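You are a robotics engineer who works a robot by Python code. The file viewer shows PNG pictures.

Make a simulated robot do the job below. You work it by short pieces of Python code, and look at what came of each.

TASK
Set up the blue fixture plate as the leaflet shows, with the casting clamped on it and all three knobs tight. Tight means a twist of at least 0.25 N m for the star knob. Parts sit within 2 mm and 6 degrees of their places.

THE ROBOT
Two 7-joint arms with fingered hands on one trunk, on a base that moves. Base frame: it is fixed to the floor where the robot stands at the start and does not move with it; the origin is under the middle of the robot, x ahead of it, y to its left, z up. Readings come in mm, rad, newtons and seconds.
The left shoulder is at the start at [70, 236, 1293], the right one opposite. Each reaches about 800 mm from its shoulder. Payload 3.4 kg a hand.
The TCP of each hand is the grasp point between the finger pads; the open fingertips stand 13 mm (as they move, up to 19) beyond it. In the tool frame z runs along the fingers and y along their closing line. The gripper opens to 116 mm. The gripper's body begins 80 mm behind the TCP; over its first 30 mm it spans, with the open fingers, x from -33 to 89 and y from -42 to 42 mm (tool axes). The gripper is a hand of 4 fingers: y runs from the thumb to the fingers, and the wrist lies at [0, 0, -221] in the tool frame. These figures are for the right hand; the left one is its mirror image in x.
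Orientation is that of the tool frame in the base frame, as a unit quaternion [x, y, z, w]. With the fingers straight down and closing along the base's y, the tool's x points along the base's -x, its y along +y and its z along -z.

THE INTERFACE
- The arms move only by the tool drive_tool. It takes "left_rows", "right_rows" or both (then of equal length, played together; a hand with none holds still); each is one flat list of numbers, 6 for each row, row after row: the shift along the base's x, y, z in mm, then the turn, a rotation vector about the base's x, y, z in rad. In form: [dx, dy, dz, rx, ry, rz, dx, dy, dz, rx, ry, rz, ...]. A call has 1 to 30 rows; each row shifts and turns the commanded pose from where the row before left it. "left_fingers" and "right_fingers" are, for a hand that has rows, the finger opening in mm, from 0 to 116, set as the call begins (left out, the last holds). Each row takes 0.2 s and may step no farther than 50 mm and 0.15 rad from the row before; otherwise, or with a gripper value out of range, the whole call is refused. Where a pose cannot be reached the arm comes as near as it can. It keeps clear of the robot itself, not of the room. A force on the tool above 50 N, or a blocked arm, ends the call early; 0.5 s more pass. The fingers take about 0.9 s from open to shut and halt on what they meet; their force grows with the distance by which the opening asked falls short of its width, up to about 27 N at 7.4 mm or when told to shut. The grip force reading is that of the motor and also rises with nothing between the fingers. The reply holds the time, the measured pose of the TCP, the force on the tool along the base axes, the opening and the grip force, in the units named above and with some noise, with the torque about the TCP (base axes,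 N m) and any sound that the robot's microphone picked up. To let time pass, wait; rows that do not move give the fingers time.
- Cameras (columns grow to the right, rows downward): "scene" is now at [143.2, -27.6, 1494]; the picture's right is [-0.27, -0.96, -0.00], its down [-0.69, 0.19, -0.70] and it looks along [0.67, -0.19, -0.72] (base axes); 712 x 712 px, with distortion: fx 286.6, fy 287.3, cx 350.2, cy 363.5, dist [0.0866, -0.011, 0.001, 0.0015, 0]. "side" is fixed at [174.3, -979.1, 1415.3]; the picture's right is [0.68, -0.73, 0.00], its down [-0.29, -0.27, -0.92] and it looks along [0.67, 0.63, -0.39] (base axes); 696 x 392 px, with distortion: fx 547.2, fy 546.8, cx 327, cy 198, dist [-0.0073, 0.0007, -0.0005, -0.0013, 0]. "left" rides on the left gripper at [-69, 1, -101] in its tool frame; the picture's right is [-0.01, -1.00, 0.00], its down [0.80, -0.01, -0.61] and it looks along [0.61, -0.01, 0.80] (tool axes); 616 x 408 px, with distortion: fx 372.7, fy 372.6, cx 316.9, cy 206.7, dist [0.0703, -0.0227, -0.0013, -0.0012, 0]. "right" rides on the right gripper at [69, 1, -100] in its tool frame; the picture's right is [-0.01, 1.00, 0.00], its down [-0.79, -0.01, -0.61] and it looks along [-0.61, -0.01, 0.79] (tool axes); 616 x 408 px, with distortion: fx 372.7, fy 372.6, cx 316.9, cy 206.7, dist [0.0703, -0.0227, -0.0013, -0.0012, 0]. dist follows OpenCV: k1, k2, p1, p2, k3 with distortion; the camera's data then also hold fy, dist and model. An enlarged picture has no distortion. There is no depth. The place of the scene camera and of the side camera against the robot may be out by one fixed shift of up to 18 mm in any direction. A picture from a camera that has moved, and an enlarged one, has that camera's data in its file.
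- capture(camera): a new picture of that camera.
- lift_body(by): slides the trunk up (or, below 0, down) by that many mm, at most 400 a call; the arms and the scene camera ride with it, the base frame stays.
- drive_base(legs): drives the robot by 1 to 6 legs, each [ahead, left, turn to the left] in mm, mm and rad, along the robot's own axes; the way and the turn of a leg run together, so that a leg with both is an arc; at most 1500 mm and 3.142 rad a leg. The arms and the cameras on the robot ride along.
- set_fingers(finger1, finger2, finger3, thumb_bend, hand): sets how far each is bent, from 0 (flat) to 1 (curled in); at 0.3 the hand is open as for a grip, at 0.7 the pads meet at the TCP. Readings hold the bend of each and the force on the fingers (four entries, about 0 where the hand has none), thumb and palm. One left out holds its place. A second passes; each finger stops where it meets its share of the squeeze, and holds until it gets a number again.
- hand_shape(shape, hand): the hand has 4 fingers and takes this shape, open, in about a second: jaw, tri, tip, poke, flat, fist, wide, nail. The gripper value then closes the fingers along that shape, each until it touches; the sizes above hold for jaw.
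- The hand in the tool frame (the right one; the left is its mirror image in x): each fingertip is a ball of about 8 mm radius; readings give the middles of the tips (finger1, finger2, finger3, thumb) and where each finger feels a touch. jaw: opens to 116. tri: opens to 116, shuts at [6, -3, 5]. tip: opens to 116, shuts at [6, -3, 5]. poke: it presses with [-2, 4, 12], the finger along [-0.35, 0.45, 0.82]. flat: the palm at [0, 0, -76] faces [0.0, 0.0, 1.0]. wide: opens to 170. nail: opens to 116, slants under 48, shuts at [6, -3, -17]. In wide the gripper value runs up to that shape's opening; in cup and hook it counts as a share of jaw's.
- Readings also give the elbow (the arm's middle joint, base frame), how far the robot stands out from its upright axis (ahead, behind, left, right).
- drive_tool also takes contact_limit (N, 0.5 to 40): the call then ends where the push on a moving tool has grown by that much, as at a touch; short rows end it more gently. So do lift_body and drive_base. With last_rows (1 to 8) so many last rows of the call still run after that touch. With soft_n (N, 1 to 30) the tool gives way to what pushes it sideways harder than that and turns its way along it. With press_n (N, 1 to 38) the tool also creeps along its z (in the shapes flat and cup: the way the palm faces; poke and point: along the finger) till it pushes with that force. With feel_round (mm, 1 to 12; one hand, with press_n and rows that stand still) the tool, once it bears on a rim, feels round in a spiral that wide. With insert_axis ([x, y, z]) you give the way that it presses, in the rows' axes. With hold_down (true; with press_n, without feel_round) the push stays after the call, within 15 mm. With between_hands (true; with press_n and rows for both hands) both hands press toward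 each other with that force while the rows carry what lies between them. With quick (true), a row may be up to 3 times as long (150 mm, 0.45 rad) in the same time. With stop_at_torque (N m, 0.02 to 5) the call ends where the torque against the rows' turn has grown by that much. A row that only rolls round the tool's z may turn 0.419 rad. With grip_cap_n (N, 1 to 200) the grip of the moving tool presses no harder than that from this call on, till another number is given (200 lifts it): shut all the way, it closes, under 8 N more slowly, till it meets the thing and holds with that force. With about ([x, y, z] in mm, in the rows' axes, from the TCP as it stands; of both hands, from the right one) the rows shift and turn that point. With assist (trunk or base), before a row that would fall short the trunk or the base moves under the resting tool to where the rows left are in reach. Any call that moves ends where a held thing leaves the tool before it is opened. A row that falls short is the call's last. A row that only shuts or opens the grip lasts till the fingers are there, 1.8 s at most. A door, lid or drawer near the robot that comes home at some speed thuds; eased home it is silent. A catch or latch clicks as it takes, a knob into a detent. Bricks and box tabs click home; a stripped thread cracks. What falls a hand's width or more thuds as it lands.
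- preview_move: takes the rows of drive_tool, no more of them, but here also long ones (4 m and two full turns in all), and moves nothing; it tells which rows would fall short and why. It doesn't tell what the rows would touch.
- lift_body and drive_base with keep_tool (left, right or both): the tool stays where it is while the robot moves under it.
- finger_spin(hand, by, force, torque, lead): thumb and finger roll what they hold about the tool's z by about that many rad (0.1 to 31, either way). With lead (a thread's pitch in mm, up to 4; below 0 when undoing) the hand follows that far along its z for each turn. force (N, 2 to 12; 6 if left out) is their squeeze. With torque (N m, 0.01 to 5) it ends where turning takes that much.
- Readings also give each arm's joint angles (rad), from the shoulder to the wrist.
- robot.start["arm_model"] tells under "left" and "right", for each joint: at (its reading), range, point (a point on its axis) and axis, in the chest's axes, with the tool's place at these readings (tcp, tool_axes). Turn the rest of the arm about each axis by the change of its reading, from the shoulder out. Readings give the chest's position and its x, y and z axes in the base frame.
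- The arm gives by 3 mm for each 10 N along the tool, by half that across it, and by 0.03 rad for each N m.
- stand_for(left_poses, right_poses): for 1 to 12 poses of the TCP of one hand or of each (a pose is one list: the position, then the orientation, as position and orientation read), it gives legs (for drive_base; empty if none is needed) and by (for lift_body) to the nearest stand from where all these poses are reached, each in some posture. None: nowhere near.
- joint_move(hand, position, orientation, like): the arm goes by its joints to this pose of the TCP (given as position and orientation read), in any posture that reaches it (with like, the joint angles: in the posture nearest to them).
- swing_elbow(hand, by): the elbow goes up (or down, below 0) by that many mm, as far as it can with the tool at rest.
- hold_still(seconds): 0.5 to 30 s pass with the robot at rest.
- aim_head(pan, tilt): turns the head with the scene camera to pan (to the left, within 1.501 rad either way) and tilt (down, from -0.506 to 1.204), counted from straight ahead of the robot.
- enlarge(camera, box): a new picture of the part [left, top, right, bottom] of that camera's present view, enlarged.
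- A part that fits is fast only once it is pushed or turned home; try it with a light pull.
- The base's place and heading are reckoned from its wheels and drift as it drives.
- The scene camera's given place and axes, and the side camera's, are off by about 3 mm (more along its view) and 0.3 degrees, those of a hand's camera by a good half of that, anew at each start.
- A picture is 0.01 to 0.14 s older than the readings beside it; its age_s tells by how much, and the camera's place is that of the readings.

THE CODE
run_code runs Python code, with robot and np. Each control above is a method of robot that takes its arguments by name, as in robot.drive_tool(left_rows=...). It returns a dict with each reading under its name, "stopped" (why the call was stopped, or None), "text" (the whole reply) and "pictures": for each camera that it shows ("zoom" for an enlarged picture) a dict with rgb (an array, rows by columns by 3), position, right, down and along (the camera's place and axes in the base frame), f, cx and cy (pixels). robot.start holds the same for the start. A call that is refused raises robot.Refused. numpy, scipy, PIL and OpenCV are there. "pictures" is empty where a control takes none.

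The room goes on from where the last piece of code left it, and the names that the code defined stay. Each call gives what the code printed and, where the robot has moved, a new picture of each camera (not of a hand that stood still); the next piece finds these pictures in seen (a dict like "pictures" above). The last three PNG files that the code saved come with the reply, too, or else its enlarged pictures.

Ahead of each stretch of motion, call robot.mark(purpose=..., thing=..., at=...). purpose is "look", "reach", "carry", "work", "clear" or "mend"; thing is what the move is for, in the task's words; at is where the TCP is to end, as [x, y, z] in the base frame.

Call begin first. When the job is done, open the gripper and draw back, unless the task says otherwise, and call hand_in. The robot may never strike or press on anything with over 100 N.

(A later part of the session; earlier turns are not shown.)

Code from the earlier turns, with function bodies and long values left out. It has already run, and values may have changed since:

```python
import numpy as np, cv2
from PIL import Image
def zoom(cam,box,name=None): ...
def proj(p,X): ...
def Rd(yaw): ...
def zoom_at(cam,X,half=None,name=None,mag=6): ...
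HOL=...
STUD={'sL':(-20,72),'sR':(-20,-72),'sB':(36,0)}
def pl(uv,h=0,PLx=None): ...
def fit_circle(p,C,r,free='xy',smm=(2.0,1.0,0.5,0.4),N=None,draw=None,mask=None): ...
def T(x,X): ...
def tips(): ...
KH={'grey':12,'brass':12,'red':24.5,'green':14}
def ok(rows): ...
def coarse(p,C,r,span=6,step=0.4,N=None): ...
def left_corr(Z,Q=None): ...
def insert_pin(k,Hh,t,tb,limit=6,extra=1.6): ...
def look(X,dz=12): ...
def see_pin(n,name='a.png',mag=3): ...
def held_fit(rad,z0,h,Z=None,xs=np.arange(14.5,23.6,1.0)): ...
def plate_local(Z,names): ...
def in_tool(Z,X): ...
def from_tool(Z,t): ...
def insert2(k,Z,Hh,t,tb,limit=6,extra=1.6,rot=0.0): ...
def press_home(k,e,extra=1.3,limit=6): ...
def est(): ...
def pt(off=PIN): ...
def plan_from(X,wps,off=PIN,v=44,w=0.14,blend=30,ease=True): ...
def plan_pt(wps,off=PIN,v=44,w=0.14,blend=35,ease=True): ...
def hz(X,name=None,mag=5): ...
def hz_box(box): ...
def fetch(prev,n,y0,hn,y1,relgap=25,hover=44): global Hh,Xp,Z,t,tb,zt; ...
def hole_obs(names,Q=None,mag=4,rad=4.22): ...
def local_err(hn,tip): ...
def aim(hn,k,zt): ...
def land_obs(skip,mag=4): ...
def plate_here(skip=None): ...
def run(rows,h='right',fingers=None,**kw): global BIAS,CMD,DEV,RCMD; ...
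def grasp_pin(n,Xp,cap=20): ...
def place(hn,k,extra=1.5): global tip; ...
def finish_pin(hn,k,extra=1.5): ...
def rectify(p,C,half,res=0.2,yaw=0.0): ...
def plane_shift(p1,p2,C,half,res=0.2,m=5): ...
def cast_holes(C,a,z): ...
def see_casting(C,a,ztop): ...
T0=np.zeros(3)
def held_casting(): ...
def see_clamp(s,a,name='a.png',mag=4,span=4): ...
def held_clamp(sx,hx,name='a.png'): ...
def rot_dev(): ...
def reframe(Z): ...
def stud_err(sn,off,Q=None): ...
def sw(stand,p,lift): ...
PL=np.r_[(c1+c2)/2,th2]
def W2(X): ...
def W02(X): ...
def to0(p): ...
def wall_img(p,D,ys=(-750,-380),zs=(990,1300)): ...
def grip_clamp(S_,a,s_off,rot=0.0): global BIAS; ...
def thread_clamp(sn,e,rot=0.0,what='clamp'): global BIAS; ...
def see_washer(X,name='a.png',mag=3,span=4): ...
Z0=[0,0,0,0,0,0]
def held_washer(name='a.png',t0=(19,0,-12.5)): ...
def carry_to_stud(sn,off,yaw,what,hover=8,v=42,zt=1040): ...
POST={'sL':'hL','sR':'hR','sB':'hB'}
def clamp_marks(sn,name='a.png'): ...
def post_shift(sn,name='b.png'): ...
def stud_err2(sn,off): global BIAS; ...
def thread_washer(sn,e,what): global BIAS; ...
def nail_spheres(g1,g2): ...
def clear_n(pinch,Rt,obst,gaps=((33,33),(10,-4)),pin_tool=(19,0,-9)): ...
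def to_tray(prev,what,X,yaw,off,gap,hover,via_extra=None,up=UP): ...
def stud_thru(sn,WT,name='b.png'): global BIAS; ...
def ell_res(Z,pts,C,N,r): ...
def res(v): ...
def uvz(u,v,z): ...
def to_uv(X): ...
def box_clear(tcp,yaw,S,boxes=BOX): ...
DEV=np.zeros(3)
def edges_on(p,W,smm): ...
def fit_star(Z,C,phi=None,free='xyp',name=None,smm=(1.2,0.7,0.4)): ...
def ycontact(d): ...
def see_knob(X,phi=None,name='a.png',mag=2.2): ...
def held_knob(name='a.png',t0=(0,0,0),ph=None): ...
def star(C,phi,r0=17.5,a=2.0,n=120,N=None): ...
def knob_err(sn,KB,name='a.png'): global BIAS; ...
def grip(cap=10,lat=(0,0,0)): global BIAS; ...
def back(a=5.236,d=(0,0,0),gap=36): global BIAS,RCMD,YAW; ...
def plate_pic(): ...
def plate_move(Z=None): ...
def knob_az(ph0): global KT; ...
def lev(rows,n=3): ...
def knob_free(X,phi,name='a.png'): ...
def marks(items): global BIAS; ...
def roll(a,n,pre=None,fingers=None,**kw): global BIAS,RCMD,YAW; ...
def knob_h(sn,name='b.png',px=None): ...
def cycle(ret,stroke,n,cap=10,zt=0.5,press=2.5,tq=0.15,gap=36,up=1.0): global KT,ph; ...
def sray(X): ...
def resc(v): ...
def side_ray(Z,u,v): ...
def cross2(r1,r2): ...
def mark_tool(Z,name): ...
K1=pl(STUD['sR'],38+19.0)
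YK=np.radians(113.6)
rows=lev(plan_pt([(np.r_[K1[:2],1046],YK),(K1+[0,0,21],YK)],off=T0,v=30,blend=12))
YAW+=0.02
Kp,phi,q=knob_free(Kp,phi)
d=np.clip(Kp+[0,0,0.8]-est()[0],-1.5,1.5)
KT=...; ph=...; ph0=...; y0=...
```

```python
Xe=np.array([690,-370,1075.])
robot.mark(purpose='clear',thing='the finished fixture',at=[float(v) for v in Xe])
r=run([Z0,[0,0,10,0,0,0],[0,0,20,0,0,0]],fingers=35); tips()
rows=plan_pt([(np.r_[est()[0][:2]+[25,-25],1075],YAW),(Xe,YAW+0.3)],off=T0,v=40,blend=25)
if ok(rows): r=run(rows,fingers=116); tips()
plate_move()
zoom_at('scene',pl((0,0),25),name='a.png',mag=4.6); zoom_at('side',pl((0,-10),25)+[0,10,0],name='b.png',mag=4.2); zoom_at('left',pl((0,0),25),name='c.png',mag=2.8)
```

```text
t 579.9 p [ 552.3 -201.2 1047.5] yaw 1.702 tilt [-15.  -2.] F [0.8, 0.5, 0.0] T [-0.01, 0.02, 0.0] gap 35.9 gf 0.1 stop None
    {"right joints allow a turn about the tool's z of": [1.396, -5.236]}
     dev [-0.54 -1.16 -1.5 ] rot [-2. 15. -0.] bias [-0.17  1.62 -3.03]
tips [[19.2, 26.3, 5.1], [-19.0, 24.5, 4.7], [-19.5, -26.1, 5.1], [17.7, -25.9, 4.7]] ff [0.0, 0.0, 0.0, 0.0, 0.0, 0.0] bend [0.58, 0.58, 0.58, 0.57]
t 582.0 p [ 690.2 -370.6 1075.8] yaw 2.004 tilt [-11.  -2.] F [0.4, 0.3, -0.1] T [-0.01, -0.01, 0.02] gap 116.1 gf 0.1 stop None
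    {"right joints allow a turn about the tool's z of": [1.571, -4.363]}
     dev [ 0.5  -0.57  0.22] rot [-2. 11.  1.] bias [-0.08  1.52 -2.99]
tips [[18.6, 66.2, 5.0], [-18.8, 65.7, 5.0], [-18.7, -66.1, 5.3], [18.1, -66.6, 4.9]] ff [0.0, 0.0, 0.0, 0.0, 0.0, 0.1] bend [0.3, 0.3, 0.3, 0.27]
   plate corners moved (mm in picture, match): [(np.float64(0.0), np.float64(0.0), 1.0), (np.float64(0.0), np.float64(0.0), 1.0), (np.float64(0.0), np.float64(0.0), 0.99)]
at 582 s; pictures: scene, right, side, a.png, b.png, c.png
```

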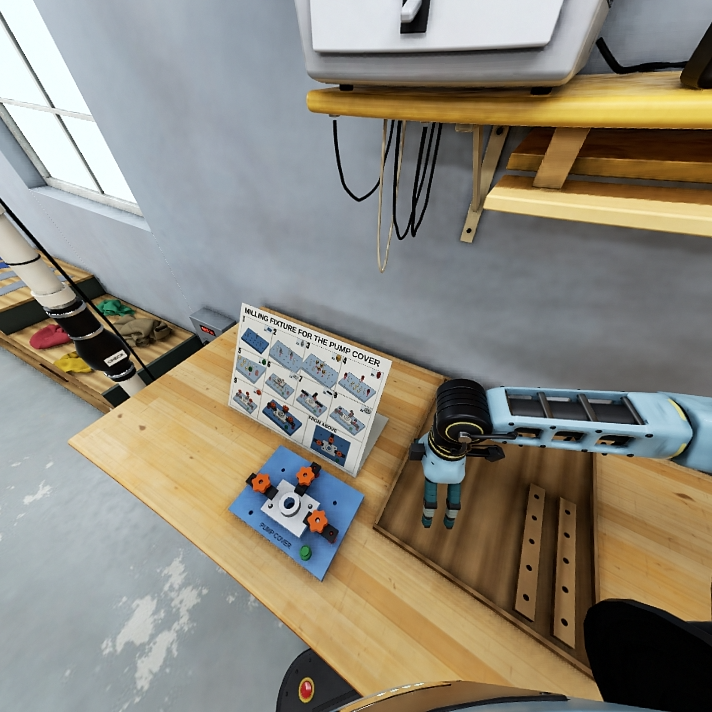

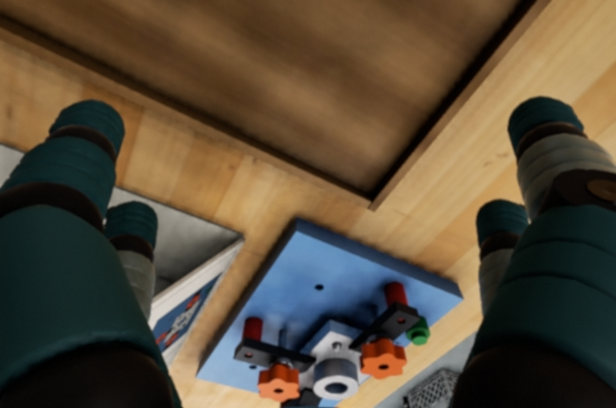

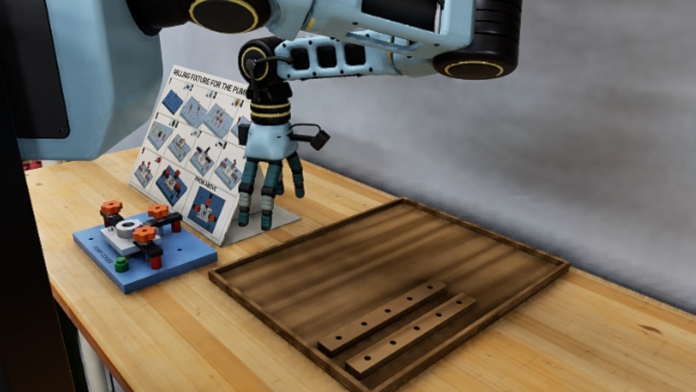

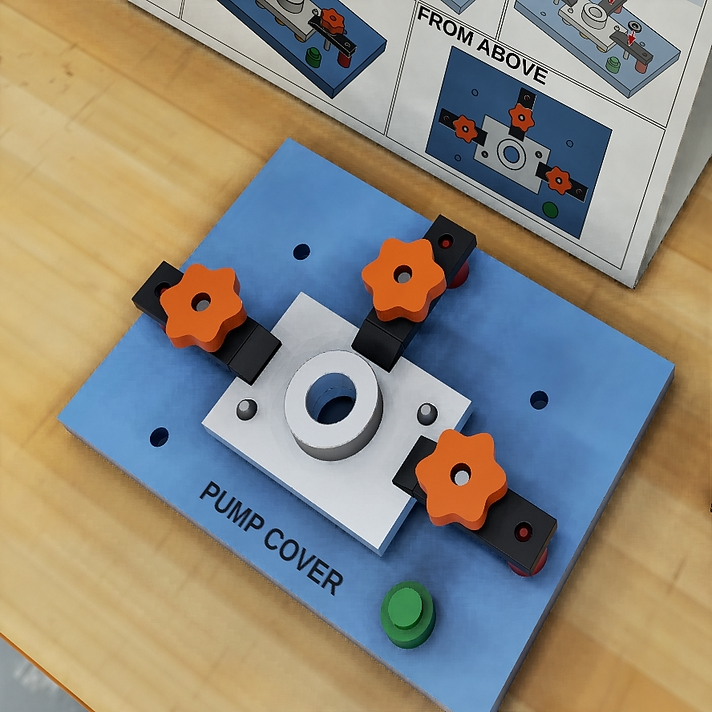

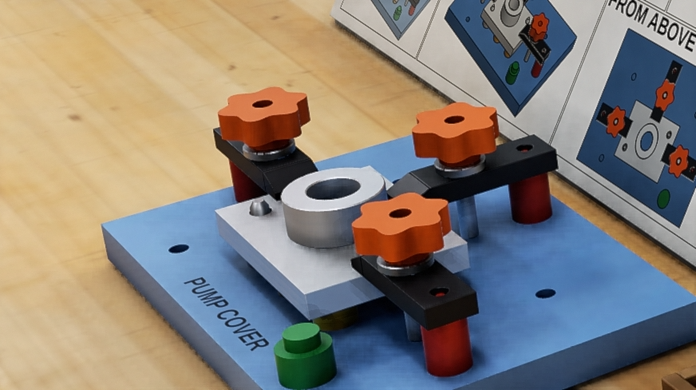

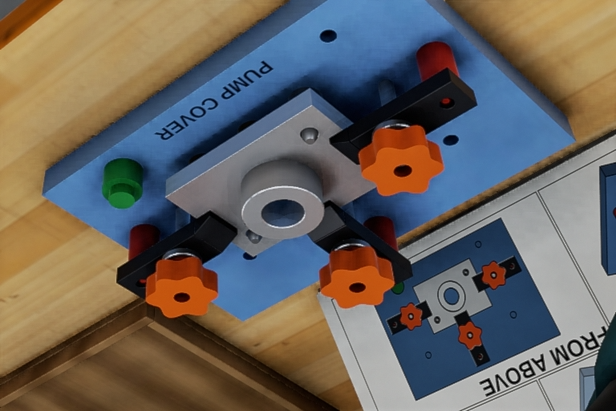

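```python
# camera offset from the three empty holes, then every part against its place
def sc_fit(uv,h,rad,sh=np.zeros(3),span=5,mag=14):
    X=pl(uv,h)+sh; Z=zoom_at('scene',X,mag=mag); f=fit_circle(Z,coarse(Z,X,rad,span,0.25),rad,'xy',smm=(0.5,0.35,0.3)); return f[0][:3]-pl(uv,h),f[1]
S=[sc_fit(HOL[n],0,4.22,span=6) for n in ('hFL','hBL','hBR')]; print([(s.round(1).tolist(),q) for s,q in S]); sh=np.mean([s for s,q in S],0)
o={}
for sn in ('sL','sB','sR'):
    k,qk=sc_fit(STUD[sn],57,4.3,sh,3); hcl,qh=sc_fit(HOL[POST[sn]],34,3.65,sh,3)
    ax=pl(HOL[POST[sn]],0)-pl(STUD[sn],0); a2=ax+hcl-k
    print(sn,'knob off',(k-sh)[:2].round(1),qk,'clamp hole off',(hcl-sh)[:2].round(1),qh,'clamp angle',round(np.degrees(np.arctan2(np.cross(ax,a2)[2],ax@a2)),1))
b,qb=sc_fit((-20,0),42,11.35,sh,3,9); print('casting bore off',(b-sh)[:2].round(1),qb)
g,qg_=sc_fit(HOL['hFR'],KH['green'],11,sh,3,9); print('green off',(g-sh)[:2].round(1),qg_)
Z=zoom_at('scene',pl((0,0),25),mag=4.6)
U,V=np.meshgrid(np.arange(95,-95,-0.3),np.arange(130,-130,-0.3),indexing='ij'); c_,s_=np.cos(PL[3]),np.sin(PL[3])
W=np.stack([PL[0]+c_*U-s_*V+sh[0],PL[1]+s_*U+c_*V+sh[1],0*U+PL[2]+34],-1); uv=proj(Z,W.reshape(-1,3)).astype(np.float32).reshape(*U.shape,2)
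Image.fromarray(cv2.remap(Z['rgb'],uv[...,0],uv[...,1],cv2.INTER_LINEAR)).save('a.png')
zoom('side',[95,215,175,260],'b.png')
```

```text
[([0.6, -4.5, 0.0], 1.0), ([0.4, -4.8, 0.0], 1.0), ([0.2, -3.8, 0.0], 1.0)]
sL knob off [-0.3 -0.8] 1.0 clamp hole off [-0.4 -0.2] 0.65 clamp angle 0.3
sB knob off [-0.5 -0.2] 1.0 clamp hole off [ 0.  -0.4] 1.0 clamp angle -0.2
sR knob off [-0.4  0.8] 0.99 clamp hole off [-0.9  0.6] 0.88 clamp angle -0.9
casting bore off [-1.  -0.7] 0.53
green off [-0.3  0.5] 0.99
at 582 s; pictures: a.png, b.png
```

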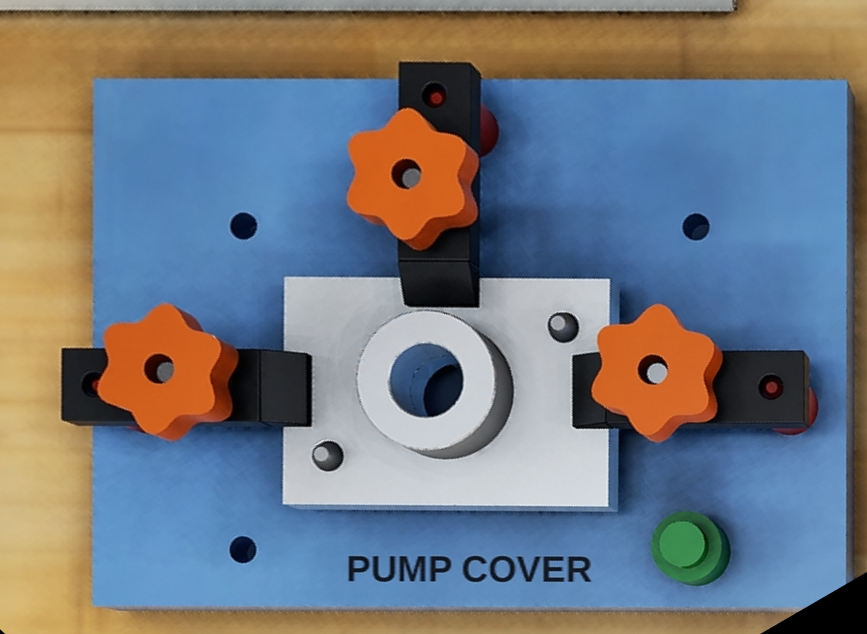

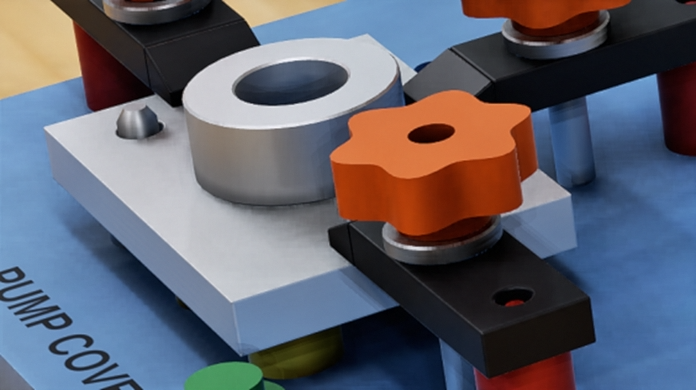

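Request:
hand_in()

```text
Handed in.
```

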